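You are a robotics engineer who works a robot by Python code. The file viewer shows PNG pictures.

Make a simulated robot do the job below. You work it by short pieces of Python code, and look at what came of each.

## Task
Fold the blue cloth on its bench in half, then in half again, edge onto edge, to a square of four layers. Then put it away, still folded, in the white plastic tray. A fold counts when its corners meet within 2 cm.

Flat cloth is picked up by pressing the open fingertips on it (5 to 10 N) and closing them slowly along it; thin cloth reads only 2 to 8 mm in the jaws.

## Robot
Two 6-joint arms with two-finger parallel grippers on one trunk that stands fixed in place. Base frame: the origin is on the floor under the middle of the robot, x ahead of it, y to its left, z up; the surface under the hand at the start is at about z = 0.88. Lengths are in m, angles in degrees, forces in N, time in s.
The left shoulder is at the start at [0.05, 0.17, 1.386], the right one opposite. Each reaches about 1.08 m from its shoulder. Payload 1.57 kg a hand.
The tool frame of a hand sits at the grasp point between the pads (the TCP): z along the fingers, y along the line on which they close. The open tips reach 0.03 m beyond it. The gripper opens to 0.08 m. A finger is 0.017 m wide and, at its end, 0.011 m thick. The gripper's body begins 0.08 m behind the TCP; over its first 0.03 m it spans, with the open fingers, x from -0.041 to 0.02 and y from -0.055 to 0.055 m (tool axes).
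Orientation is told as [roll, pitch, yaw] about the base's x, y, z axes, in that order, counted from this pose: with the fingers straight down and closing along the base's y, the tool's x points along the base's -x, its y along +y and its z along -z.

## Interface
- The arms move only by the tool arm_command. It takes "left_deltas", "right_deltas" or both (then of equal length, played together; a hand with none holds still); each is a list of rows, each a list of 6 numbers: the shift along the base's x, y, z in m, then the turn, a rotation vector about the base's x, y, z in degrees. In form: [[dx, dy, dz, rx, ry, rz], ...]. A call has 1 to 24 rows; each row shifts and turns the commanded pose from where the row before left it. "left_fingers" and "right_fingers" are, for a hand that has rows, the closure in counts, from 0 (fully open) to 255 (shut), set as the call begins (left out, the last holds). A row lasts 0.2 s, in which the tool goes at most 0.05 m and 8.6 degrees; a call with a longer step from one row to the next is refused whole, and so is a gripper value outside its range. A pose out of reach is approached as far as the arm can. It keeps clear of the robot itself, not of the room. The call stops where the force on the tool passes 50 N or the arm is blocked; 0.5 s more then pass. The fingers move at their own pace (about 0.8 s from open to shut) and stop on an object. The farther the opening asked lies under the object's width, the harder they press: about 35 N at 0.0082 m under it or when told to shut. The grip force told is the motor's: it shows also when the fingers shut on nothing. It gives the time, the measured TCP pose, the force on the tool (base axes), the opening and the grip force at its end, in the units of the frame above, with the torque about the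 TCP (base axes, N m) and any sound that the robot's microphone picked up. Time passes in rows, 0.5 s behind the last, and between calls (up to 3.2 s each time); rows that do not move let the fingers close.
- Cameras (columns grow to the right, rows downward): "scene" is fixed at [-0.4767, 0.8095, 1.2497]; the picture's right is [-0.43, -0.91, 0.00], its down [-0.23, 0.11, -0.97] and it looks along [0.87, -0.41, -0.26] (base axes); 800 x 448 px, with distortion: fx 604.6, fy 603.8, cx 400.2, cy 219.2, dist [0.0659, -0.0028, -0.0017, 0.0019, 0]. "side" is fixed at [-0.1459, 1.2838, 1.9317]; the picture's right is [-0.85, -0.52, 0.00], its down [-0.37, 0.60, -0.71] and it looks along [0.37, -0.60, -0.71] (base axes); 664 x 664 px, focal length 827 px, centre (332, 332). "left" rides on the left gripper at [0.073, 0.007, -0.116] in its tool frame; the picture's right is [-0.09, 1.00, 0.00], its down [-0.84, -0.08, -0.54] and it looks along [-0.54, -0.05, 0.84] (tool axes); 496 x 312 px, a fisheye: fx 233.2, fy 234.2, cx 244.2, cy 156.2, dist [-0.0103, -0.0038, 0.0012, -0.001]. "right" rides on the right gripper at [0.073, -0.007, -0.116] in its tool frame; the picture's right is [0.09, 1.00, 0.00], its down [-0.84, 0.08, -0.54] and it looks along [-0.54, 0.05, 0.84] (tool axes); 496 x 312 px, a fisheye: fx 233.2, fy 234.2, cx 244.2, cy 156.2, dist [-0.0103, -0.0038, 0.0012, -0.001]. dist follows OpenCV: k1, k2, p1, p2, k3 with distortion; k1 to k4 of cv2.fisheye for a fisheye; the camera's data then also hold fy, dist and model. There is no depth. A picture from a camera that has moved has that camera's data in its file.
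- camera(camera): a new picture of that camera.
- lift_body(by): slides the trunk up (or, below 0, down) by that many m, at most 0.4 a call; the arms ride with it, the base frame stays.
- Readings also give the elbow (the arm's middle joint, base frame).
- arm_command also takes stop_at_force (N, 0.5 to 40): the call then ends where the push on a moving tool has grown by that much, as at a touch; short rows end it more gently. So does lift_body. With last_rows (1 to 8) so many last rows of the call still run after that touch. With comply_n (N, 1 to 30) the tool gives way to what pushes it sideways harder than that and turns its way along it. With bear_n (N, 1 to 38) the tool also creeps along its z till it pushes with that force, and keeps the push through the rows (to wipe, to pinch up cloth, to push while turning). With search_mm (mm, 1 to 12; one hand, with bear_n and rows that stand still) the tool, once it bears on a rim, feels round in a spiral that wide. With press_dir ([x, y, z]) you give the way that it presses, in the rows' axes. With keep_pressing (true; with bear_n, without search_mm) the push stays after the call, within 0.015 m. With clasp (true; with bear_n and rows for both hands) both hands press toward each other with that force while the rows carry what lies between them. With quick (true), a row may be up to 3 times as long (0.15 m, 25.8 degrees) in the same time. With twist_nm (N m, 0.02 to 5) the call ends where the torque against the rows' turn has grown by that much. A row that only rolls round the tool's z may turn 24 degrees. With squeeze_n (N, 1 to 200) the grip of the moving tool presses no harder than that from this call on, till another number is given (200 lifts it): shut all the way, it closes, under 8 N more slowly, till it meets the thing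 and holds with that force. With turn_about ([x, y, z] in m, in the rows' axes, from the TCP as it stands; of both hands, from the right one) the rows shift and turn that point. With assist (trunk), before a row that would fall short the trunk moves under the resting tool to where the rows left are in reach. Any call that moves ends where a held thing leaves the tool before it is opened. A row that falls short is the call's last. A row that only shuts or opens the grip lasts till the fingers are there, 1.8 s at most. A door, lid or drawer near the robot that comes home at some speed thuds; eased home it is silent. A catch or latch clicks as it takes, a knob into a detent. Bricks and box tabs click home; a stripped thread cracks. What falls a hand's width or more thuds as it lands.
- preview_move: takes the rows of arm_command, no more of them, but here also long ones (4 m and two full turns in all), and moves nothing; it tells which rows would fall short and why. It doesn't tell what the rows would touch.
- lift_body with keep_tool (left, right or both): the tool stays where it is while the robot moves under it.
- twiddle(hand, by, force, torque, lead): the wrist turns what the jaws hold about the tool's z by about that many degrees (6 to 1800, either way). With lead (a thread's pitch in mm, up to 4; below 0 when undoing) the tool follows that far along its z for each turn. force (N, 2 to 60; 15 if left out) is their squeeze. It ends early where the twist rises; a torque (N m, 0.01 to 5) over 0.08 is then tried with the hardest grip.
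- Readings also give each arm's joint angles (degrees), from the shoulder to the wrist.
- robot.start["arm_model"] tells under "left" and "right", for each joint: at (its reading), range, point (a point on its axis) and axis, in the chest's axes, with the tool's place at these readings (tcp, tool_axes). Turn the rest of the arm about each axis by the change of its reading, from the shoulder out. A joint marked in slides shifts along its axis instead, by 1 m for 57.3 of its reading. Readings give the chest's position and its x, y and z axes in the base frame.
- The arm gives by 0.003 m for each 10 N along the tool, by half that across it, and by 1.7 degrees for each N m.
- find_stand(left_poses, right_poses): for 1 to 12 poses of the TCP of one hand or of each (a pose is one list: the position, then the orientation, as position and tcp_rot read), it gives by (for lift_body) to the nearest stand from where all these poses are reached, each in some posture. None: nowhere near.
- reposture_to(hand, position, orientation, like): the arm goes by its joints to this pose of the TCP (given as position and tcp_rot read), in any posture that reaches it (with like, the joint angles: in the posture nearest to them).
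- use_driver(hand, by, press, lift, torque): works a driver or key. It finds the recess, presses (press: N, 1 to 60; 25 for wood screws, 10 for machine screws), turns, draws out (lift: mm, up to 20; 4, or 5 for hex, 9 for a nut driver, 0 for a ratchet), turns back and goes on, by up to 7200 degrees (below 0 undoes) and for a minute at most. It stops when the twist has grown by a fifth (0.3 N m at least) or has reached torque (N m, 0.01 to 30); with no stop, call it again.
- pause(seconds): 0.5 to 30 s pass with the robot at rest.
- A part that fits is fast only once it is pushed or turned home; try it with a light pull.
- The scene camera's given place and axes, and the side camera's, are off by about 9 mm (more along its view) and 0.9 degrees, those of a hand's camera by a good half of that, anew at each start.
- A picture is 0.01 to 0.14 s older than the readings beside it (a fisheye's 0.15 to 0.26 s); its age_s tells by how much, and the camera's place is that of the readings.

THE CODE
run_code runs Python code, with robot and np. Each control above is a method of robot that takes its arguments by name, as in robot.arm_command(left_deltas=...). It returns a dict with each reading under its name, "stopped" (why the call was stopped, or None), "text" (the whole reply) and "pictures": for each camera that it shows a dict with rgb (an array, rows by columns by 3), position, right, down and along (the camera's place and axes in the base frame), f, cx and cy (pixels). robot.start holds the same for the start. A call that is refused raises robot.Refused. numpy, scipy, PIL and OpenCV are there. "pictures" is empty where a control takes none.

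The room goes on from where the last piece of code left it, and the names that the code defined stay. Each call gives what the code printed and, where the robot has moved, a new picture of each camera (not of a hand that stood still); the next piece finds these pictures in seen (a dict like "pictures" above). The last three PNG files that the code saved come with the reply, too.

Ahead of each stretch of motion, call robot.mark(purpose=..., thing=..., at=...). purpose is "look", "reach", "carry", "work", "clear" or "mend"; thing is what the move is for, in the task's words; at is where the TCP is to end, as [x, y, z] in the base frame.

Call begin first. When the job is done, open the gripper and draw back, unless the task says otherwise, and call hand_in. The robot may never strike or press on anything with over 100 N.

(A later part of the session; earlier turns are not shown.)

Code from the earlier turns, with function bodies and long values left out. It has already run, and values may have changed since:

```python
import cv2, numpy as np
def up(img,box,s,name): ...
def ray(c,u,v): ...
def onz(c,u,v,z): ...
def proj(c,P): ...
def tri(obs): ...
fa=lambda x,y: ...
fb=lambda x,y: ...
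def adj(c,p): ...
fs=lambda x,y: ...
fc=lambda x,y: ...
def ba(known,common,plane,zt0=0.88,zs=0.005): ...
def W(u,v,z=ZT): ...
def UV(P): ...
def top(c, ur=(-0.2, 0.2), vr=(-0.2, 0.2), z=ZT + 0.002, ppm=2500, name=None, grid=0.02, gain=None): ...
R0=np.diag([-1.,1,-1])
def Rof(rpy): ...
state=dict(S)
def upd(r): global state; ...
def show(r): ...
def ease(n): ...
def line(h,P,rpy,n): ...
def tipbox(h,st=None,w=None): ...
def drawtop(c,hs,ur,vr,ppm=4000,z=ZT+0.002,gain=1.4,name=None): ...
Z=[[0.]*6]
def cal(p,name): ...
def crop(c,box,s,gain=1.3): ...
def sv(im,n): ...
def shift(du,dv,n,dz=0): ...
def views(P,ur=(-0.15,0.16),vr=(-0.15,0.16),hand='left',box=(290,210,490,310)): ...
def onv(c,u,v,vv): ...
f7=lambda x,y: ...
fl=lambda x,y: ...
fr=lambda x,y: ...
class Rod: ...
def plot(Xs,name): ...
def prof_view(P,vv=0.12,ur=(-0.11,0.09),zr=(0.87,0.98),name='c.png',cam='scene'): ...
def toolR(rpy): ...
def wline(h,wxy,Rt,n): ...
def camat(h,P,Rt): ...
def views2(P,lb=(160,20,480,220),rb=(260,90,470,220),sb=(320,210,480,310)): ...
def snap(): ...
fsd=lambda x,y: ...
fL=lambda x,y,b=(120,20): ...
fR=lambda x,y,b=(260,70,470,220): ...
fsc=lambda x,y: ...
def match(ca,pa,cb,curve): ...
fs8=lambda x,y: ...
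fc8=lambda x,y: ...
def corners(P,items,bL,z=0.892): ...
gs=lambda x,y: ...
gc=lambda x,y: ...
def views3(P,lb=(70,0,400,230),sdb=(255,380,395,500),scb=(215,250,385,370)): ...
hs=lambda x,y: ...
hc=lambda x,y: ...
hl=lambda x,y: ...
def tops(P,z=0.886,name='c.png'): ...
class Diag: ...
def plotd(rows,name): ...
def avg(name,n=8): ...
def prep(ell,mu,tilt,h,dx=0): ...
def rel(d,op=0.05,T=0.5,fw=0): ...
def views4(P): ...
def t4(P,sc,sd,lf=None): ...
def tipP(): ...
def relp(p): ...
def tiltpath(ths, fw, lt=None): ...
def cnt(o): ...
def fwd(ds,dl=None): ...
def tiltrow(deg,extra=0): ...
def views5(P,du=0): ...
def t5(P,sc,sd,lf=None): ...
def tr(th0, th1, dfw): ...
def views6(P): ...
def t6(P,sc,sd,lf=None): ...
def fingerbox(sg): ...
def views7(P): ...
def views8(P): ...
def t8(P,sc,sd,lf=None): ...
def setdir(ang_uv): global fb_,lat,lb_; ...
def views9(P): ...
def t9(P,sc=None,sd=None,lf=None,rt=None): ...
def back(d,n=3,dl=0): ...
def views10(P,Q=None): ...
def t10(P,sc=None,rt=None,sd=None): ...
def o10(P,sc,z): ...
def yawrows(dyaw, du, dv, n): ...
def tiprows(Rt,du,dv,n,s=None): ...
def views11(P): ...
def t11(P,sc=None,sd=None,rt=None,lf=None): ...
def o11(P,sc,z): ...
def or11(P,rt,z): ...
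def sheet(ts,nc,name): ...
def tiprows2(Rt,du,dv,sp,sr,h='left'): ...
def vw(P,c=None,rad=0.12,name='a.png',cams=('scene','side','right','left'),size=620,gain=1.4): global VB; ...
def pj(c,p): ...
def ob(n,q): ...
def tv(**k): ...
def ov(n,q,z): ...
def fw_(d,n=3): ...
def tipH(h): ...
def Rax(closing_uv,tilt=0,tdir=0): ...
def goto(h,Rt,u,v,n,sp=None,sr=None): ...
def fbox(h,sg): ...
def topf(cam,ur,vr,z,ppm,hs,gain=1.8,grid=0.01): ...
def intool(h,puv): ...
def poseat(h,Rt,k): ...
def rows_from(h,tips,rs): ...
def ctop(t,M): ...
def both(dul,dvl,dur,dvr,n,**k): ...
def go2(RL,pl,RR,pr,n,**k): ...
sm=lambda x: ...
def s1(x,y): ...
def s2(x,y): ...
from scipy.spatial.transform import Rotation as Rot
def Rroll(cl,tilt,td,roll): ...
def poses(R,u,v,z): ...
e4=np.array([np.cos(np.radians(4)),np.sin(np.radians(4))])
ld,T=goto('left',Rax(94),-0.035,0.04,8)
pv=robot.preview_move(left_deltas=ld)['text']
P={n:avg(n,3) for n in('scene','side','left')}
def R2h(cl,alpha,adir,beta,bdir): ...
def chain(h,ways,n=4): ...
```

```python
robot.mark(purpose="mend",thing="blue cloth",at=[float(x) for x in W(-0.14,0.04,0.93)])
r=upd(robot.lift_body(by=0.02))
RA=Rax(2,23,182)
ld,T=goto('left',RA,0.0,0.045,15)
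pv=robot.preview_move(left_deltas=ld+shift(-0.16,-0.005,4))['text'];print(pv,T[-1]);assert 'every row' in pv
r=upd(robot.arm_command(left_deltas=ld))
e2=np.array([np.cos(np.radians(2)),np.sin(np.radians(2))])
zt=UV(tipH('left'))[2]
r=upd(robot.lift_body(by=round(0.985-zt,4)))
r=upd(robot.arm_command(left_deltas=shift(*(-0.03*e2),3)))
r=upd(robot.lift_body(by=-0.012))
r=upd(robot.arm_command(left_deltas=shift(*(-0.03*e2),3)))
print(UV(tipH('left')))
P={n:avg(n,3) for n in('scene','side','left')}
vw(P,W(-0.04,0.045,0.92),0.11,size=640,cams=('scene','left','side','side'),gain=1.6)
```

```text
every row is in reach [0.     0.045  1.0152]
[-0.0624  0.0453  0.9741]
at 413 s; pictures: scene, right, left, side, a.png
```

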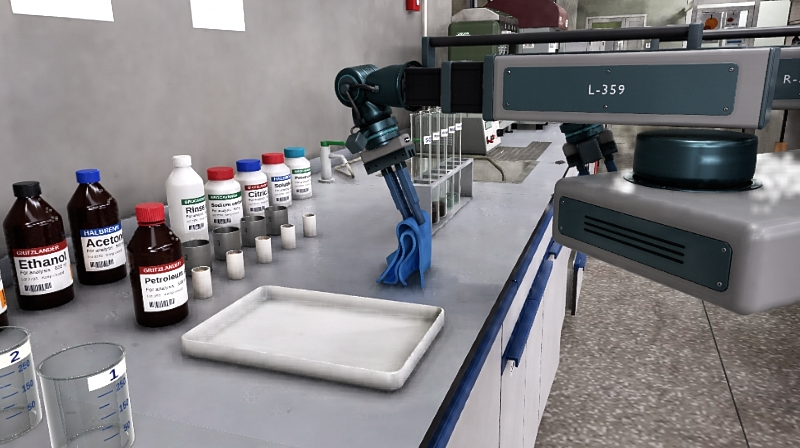

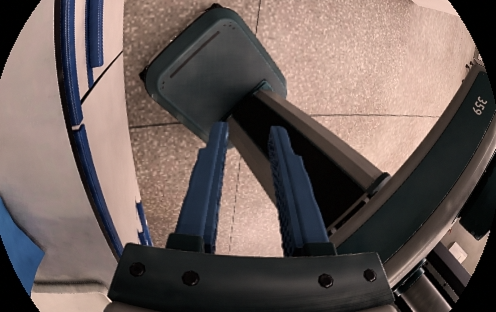

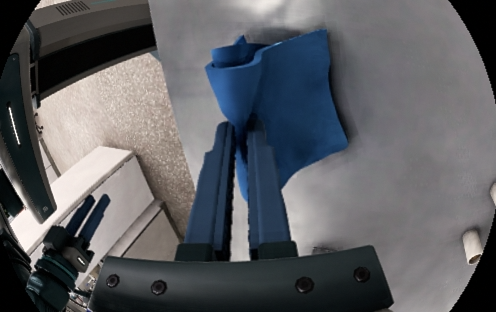

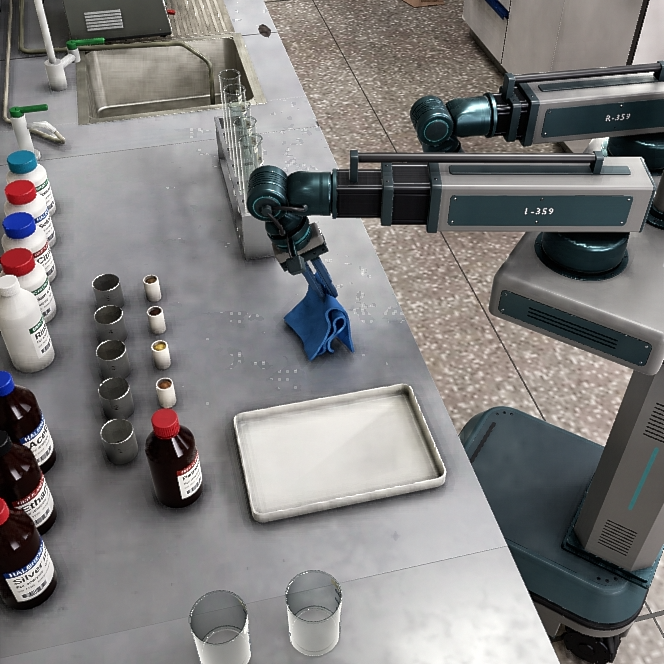

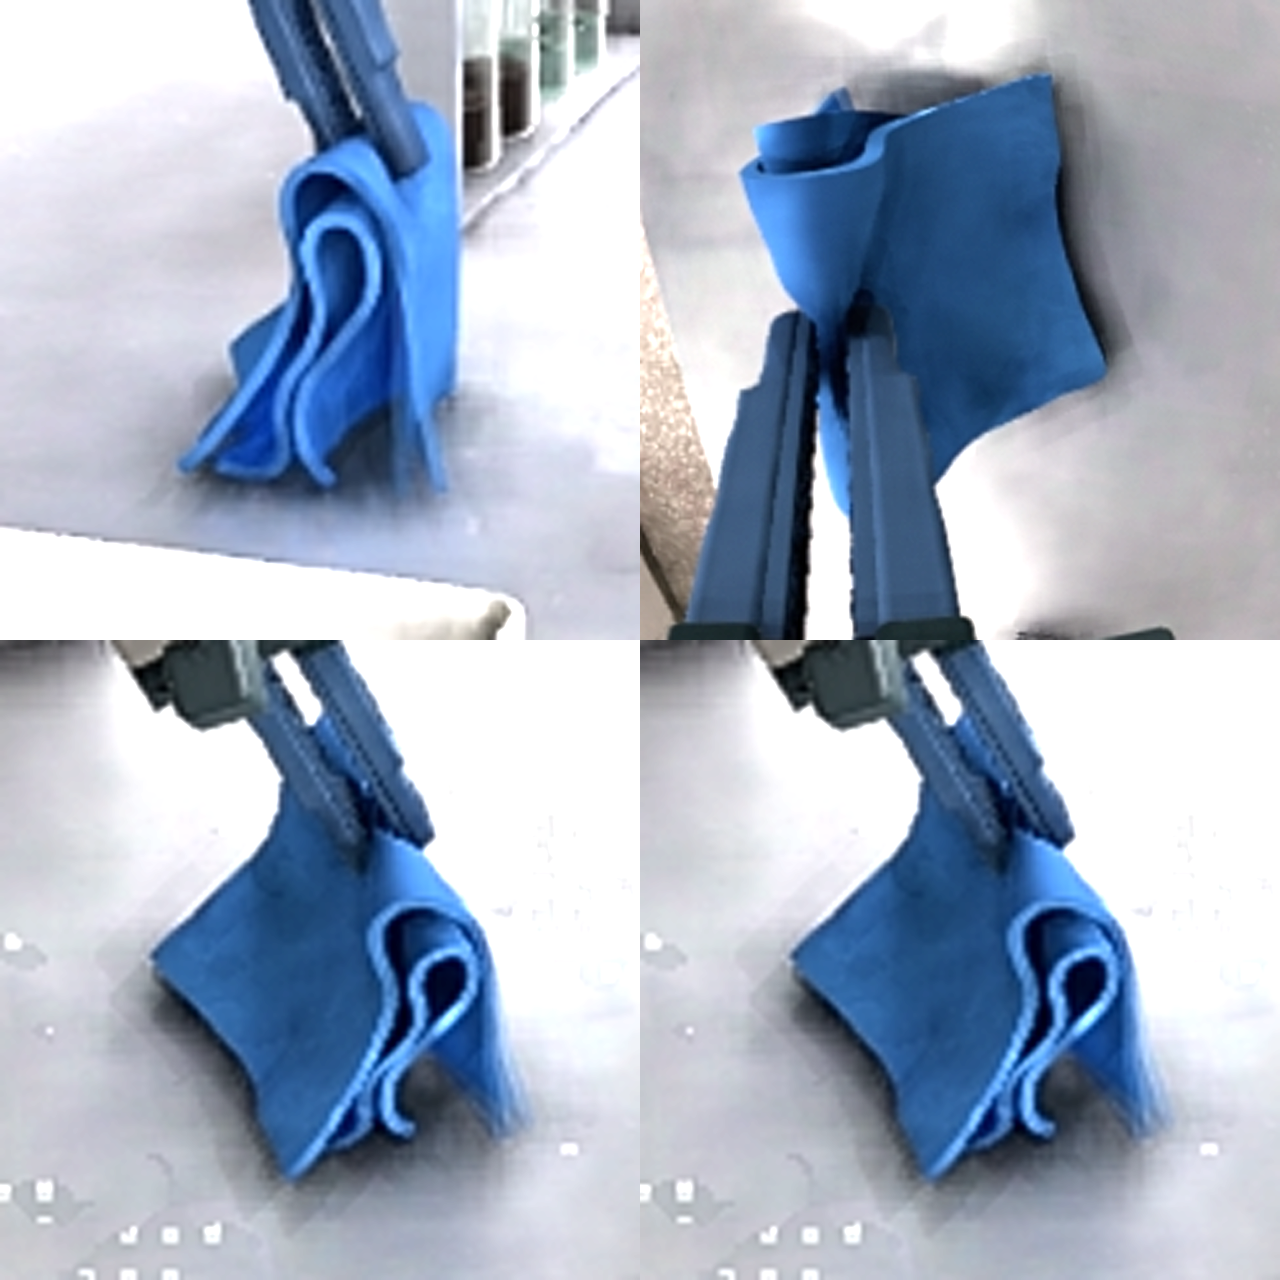

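```python
r=upd(robot.arm_command(left_deltas=shift(*(0.03*e2),3)))
print(UV(tipH('left')))
P={n:avg(n,3) for n in('scene','side','left','right')}
vw(P,W(-0.03,0.045,0.92),0.11,size=640,gain=1.6)
```

```text
[-0.031   0.046   0.9748]
at 416 s; pictures: scene, left, side, a.png
```

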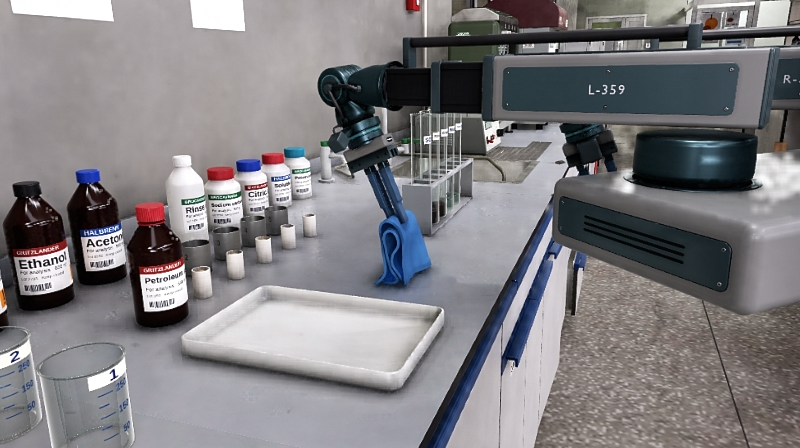

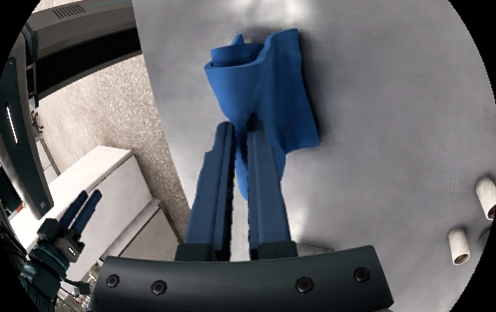

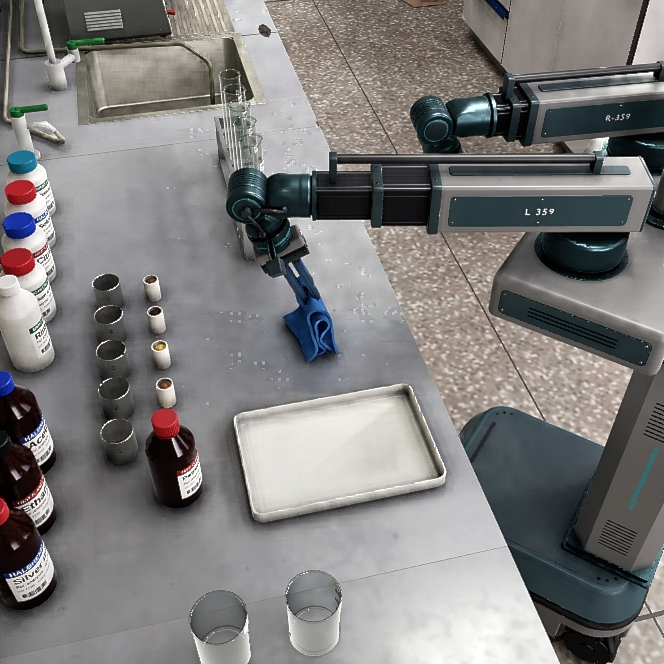

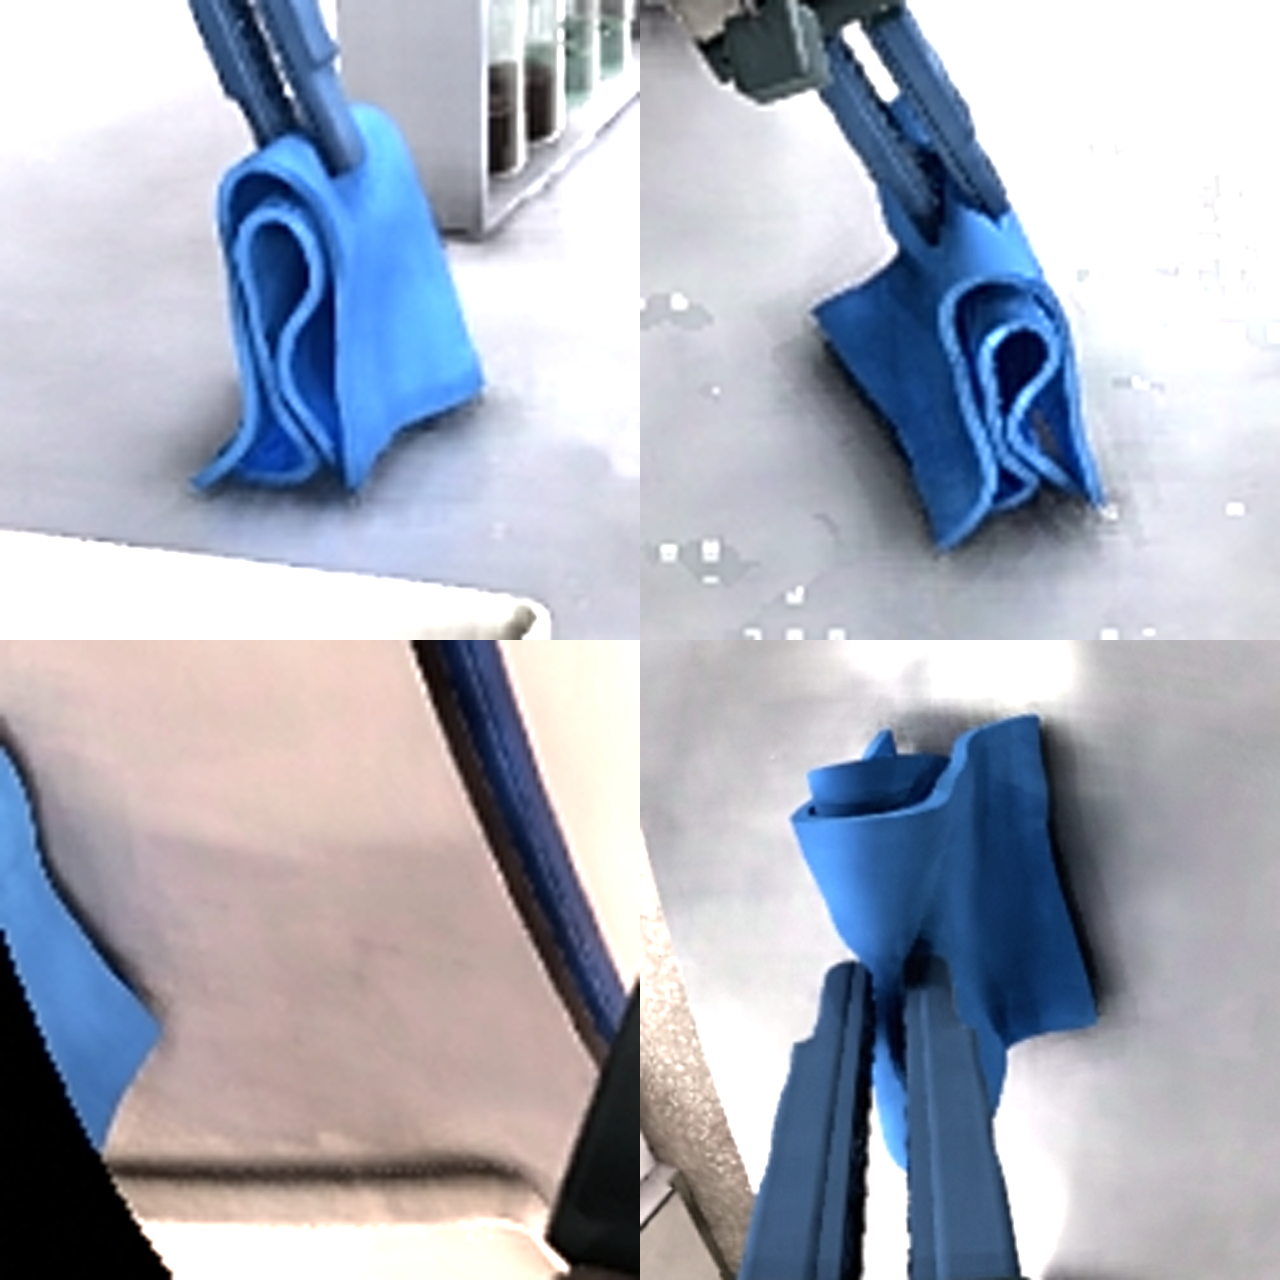

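```python
r=upd(robot.lift_body(by=-0.01))
r=upd(robot.arm_command(left_deltas=shift(*(0.014*e2),2)))
print(UV(tipH('left')))
P={n:avg(n,3) for n in('scene','side','left','right')}
vw(P,W(-0.02,0.045,0.92),0.11,size=640,gain=1.6)
```

```text
[-0.0179  0.0466  0.9634]
at 418 s; pictures: scene, right, left, side, a.png
```

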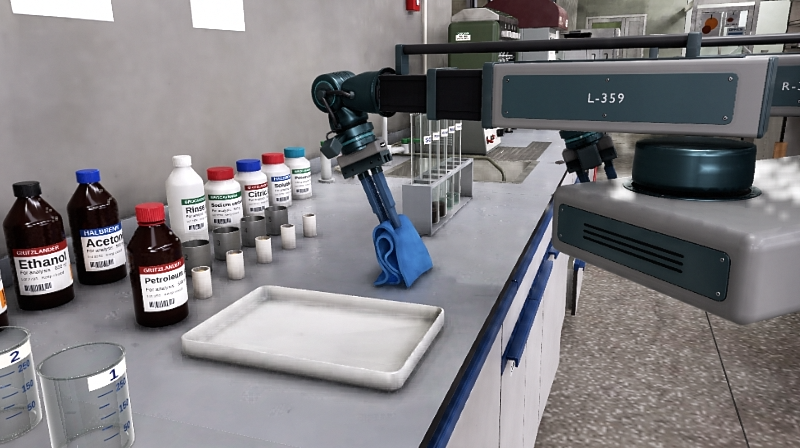

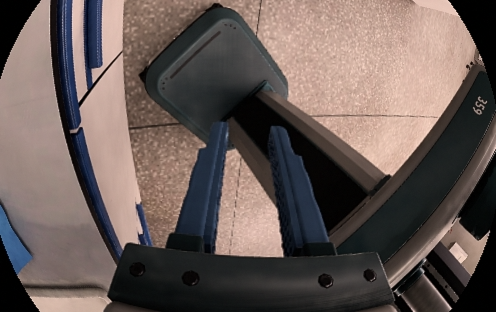

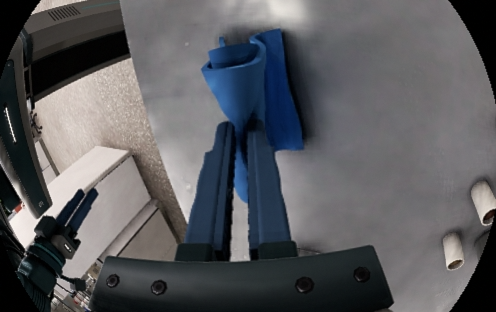

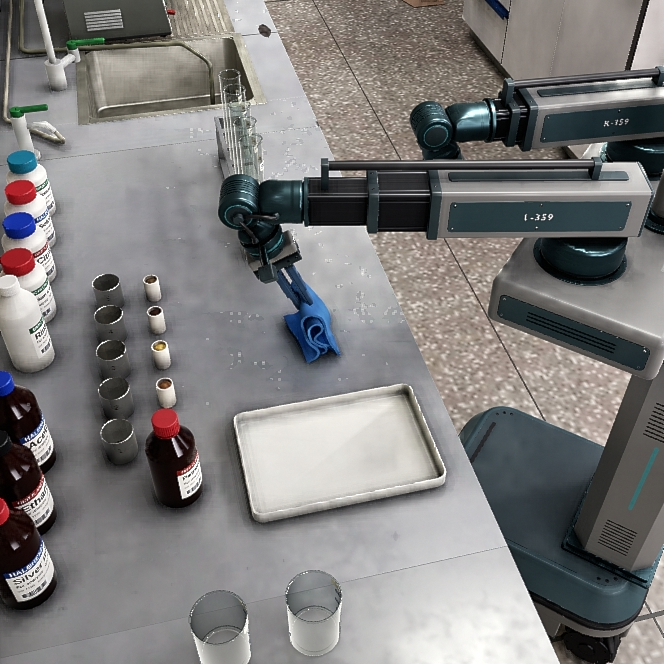

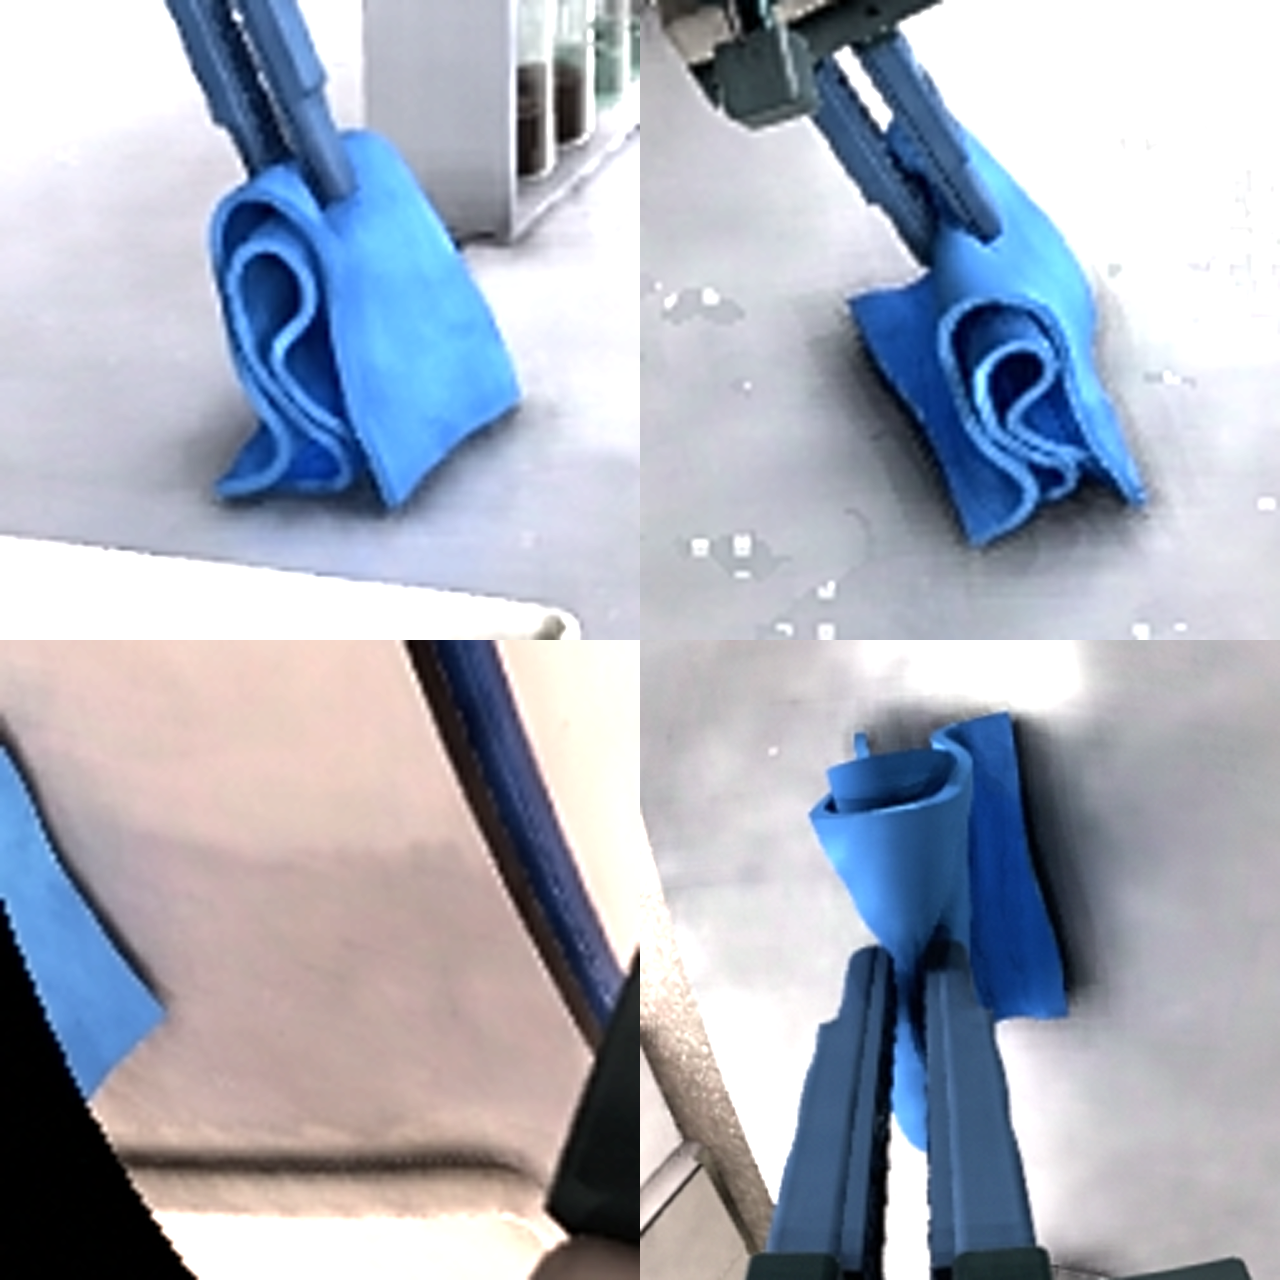

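```python
r=upd(robot.lift_body(by=-0.008))
r=upd(robot.arm_command(left_deltas=shift(-0.004,-0.06,5)))
print(UV(tipH('left')))
P={n:avg(n,3) for n in('scene','side','left','right')}
vw(P,W(-0.02,0.0,0.92),0.11,size=640,gain=1.6)
```

```text
[-0.0213 -0.0129  0.9567]
at 420 s; pictures: scene, right, left, side, a.png
```

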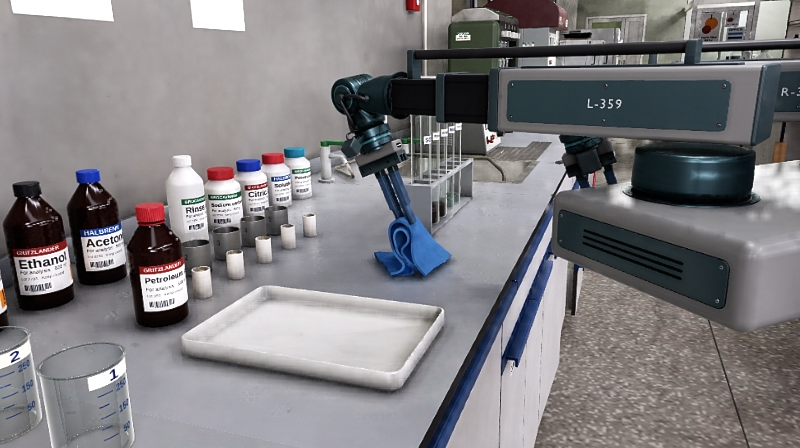

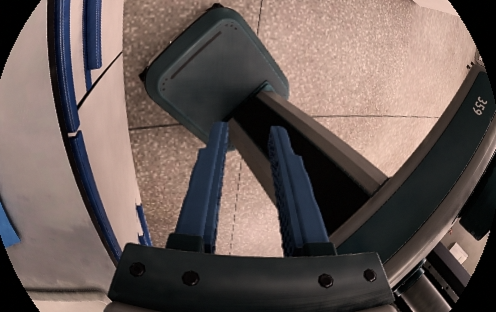

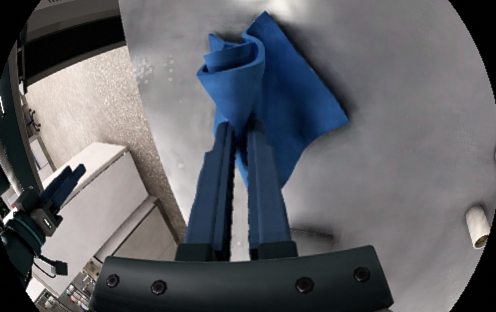

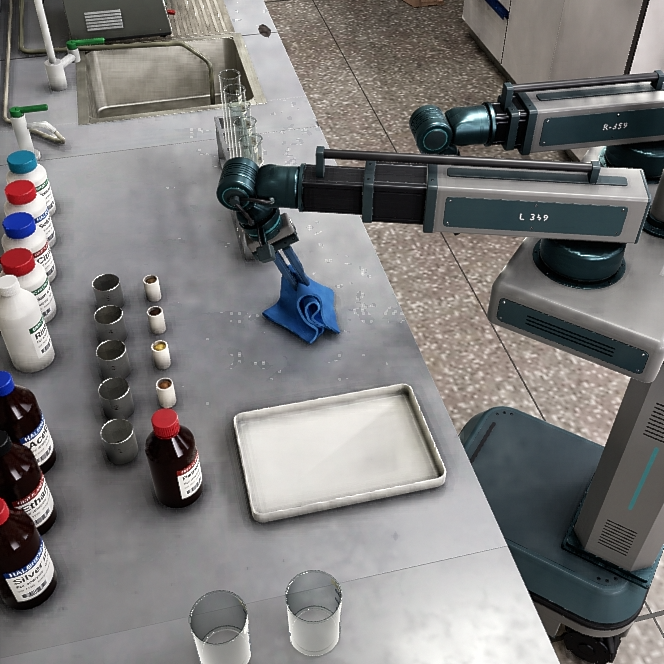

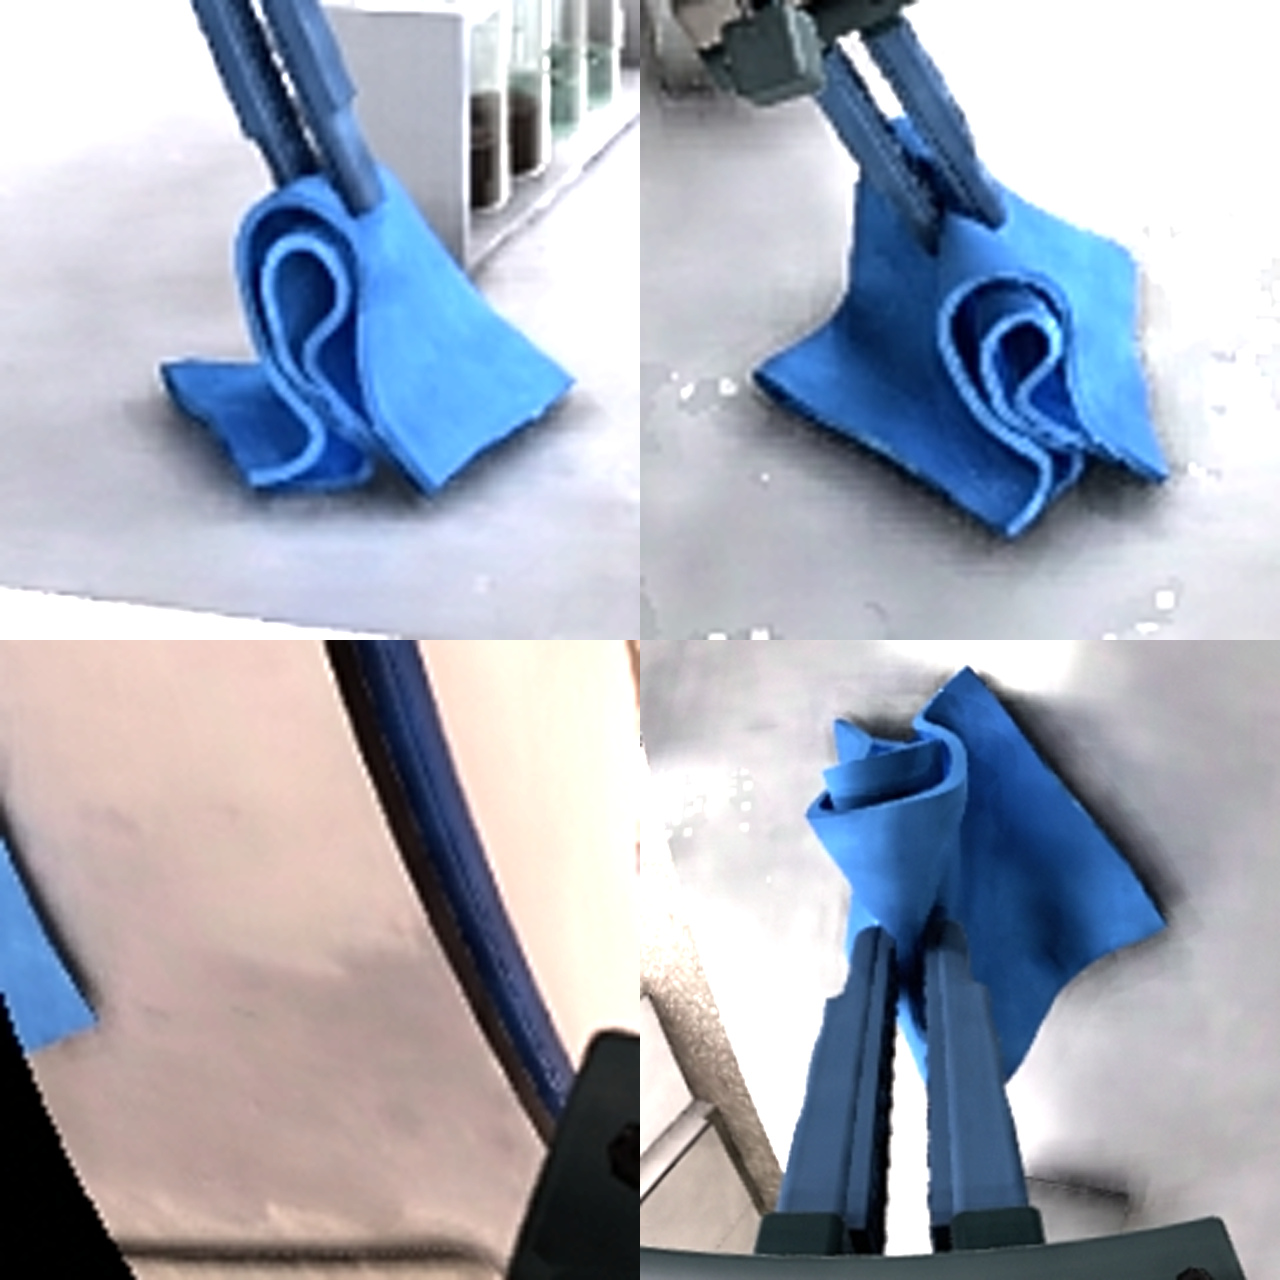

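```python
r=upd(robot.lift_body(by=-0.01))
r=upd(robot.arm_command(left_deltas=shift(-0.004,0.07,5)))
print(UV(tipH('left')))
P={n:avg(n,3) for n in('scene','side','left','right')}
vw(P,W(-0.02,0.05,0.91),0.12,size=640,gain=1.6)
```

```text
[-0.0252  0.0574  0.9445]
at 422 s; pictures: scene, right, left, side, a.png
```

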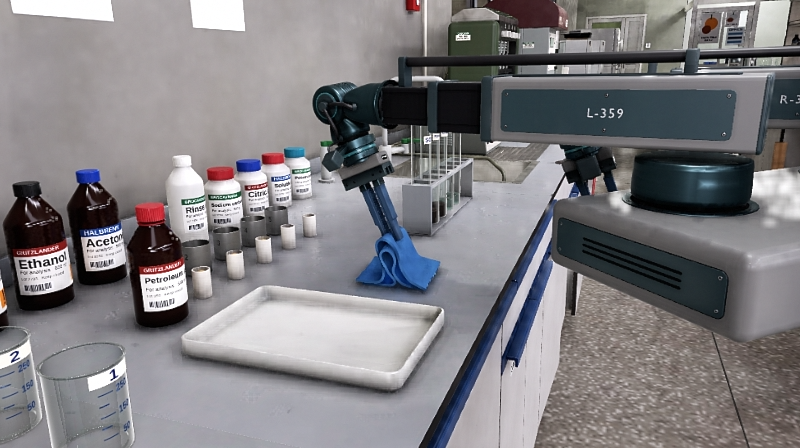

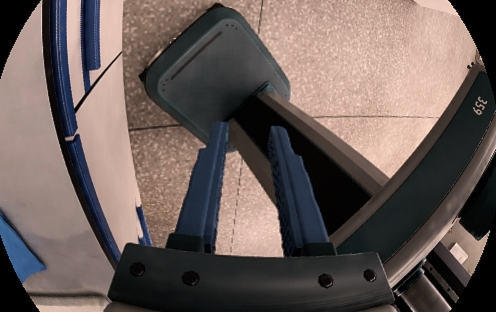

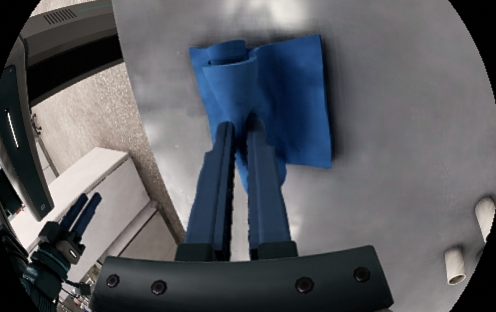

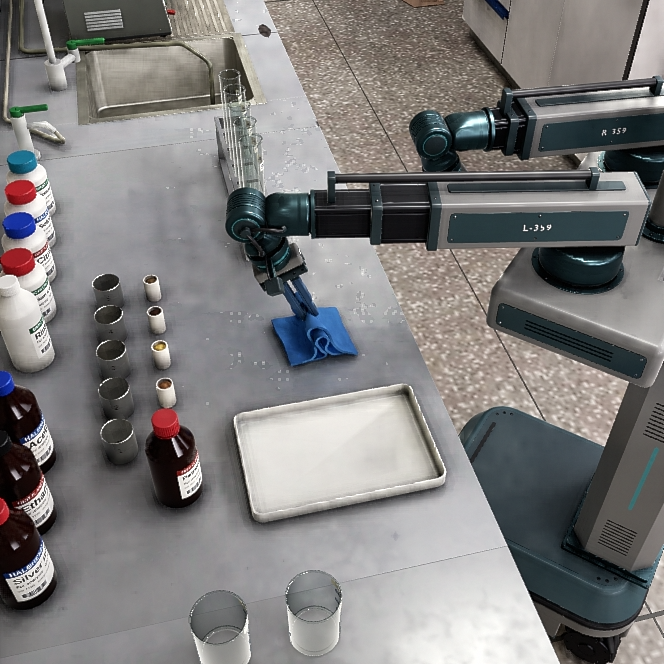

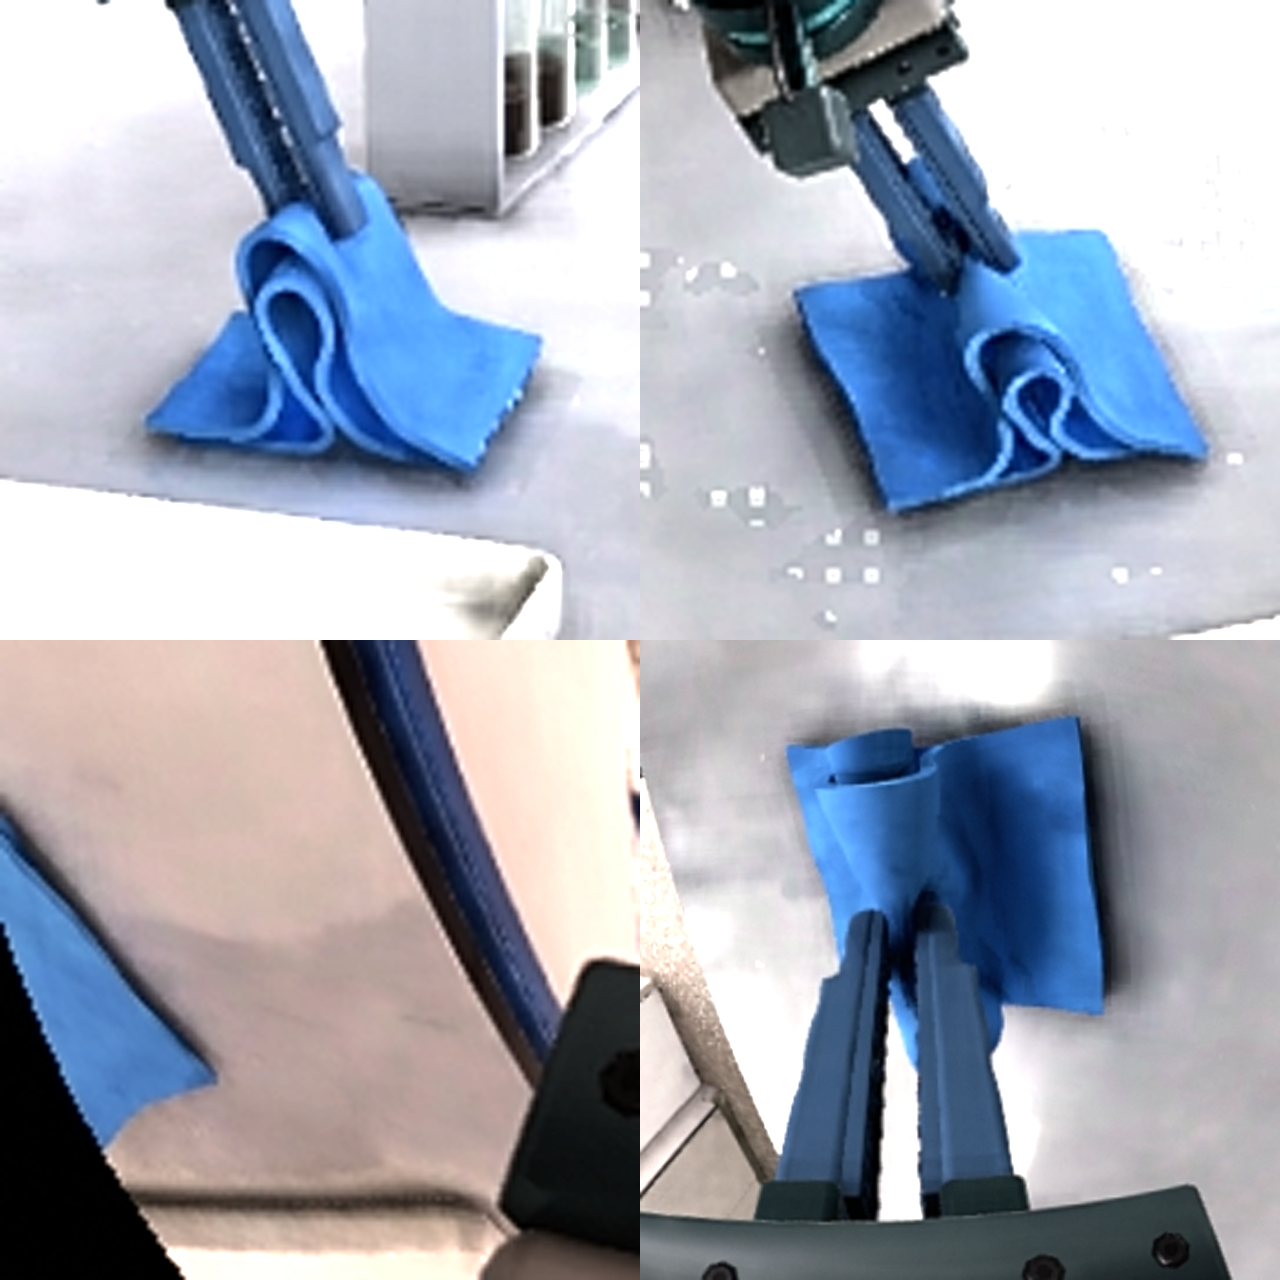

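```python
t0=UV(tipH('left'))
ld,T=goto('left',Rax(4),t0[0]-0.003,t0[1]-0.06,7);print(T[-1])
pv=robot.preview_move(left_deltas=ld)['text'];assert 'every row' in pv,pv
r=upd(robot.arm_command(left_deltas=ld))
r=upd(robot.lift_body(by=-0.012))
r=upd(robot.arm_command(left_deltas=shift(-0.002,0.06,5)))
print(UV(tipH('left')))
P={n:avg(n,3) for n in('scene','side','left','right')}
vw(P,W(-0.025,0.05,0.90),0.14,size=640,gain=1.6)
```

```text
[-0.0282 -0.0026  0.925 ]
[-0.0306  0.0571  0.9136]
at 427 s; pictures: scene, right, left, side, a.png
```

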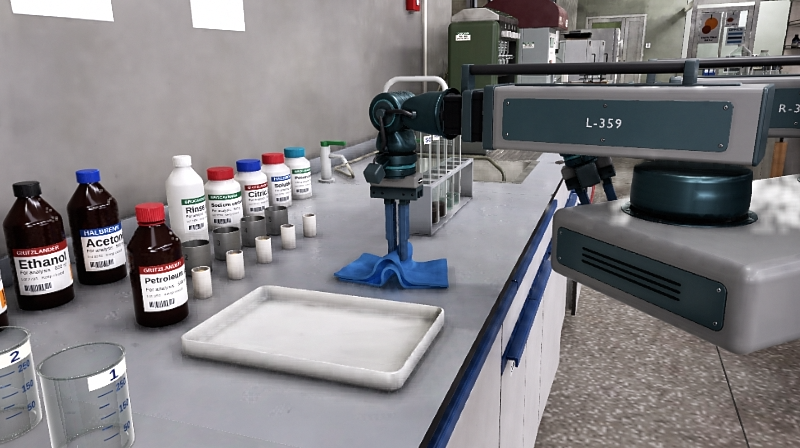

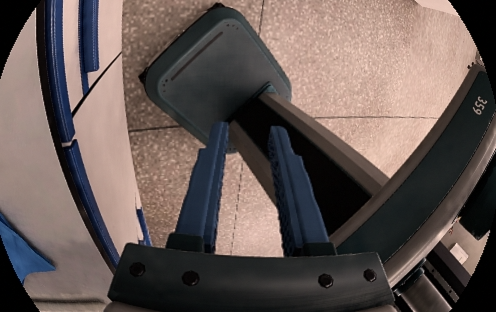

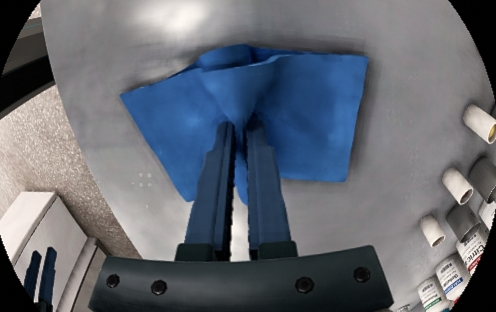

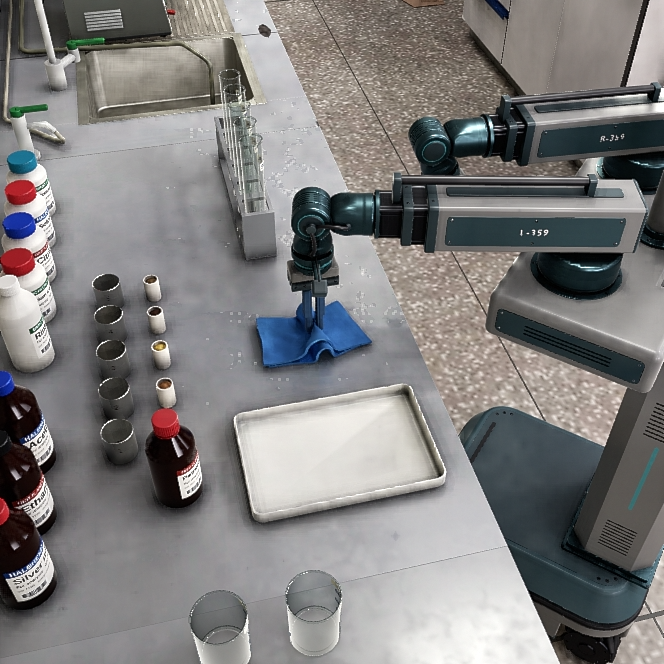

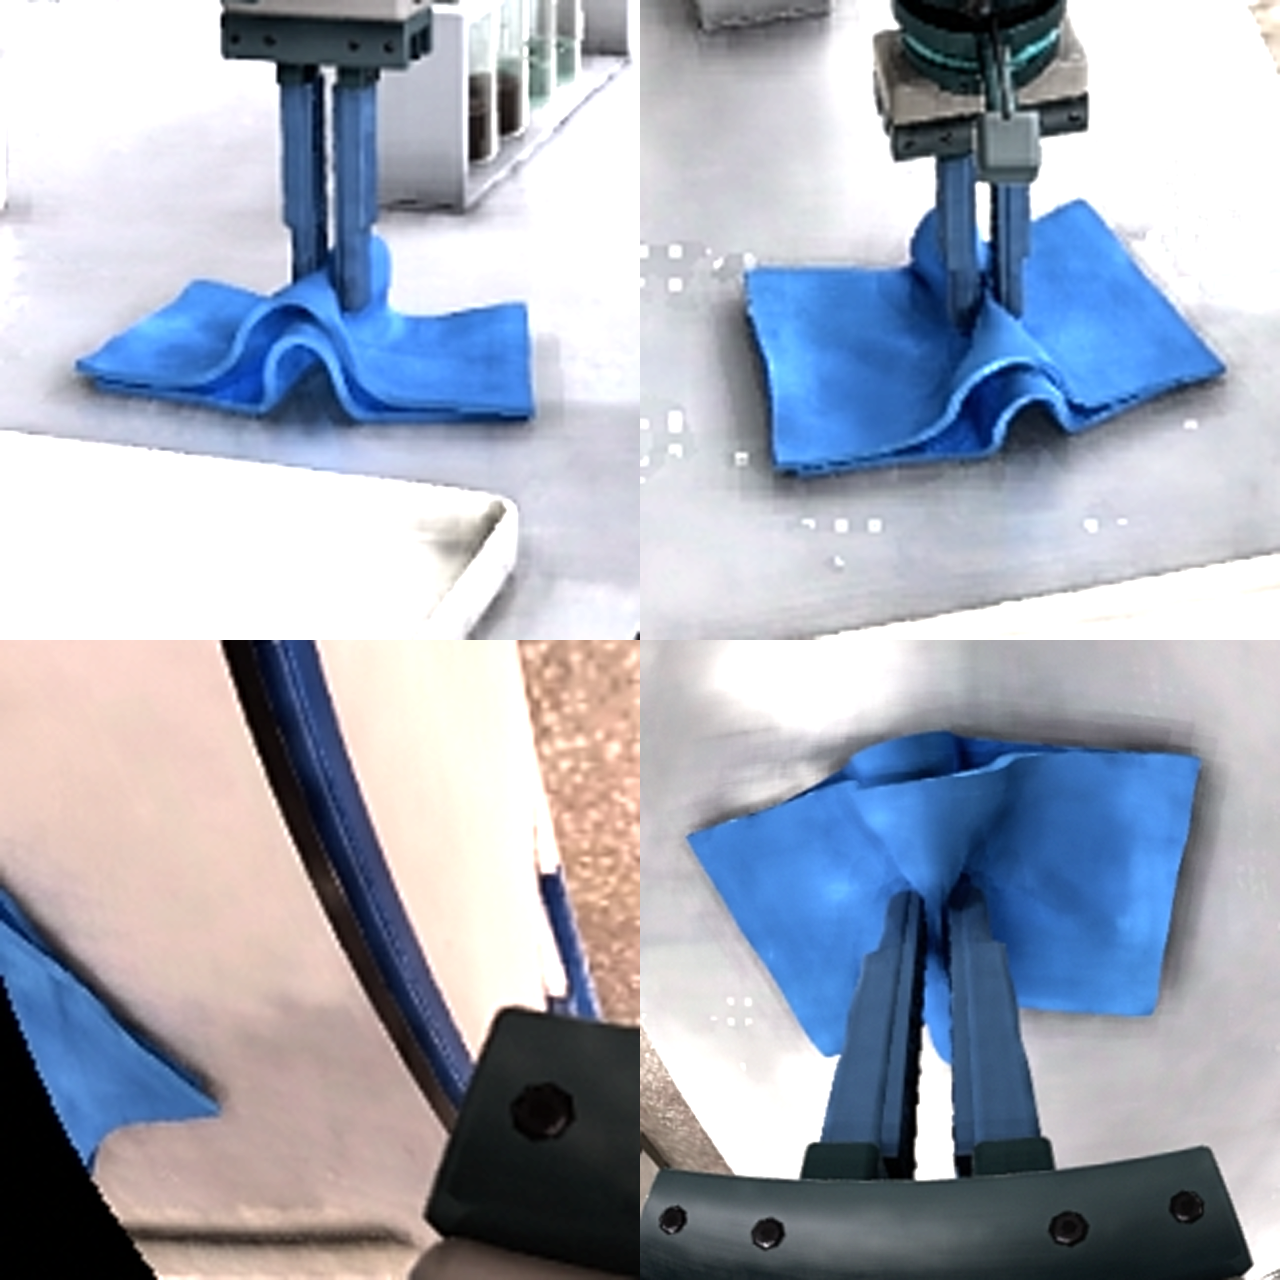

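```python
r=upd(robot.lift_body(by=-0.008))
r=upd(robot.arm_command(left_deltas=shift(0.0,-0.02,3)))
r=upd(robot.arm_command(left_deltas=Z*1,left_fingers=cnt(0.07)))
r=upd(robot.lift_body(by=0.025))
show(r);print(UV(tipH('left')))
P={n:avg(n,6) for n in('scene','side','left','right')}
vw(P,W(-0.025,0.045,0.89),0.14,size=640,gain=1.6)
sv(np.hstack([topf(P['left'],(-0.17,0.12),(-0.06,0.15),0.886,3000,['left'],gain=1.5,grid=0.01),topf(cal(P,'side'),(-0.17,0.12),(-0.06,0.15),0.886,3000,['left'],gain=1.3,grid=0.01)]),'b.png')
```

```text
stopped: None t 430.4 chest z 1.1815
left uvz [-0.0309  0.0366  0.9609] rot [-0.3, 0.3, -44.8] F [0.2, -0.1, 0.8] T [0.02, 0.03, -0.05] open 0.0696 gf 0.0 q [28.0, 0.0, 1.1, 1.3, -0.1, -90.3, -72.8]
right uvz [-0.3489 -0.1263  0.9769] rot [22.1, 0.1, 136.5] F [-0.6, -0.5, 0.8] T [0.02, -0.02, -0.01] open 0.0285 gf 0.1 q [-41.1, 0.0, 0.5, 0.5, -2.3, -112.0, -95.9]
[-0.0311  0.0367  0.9309]
at 430 s; pictures: scene, right, left, side, a.png, b.png
```

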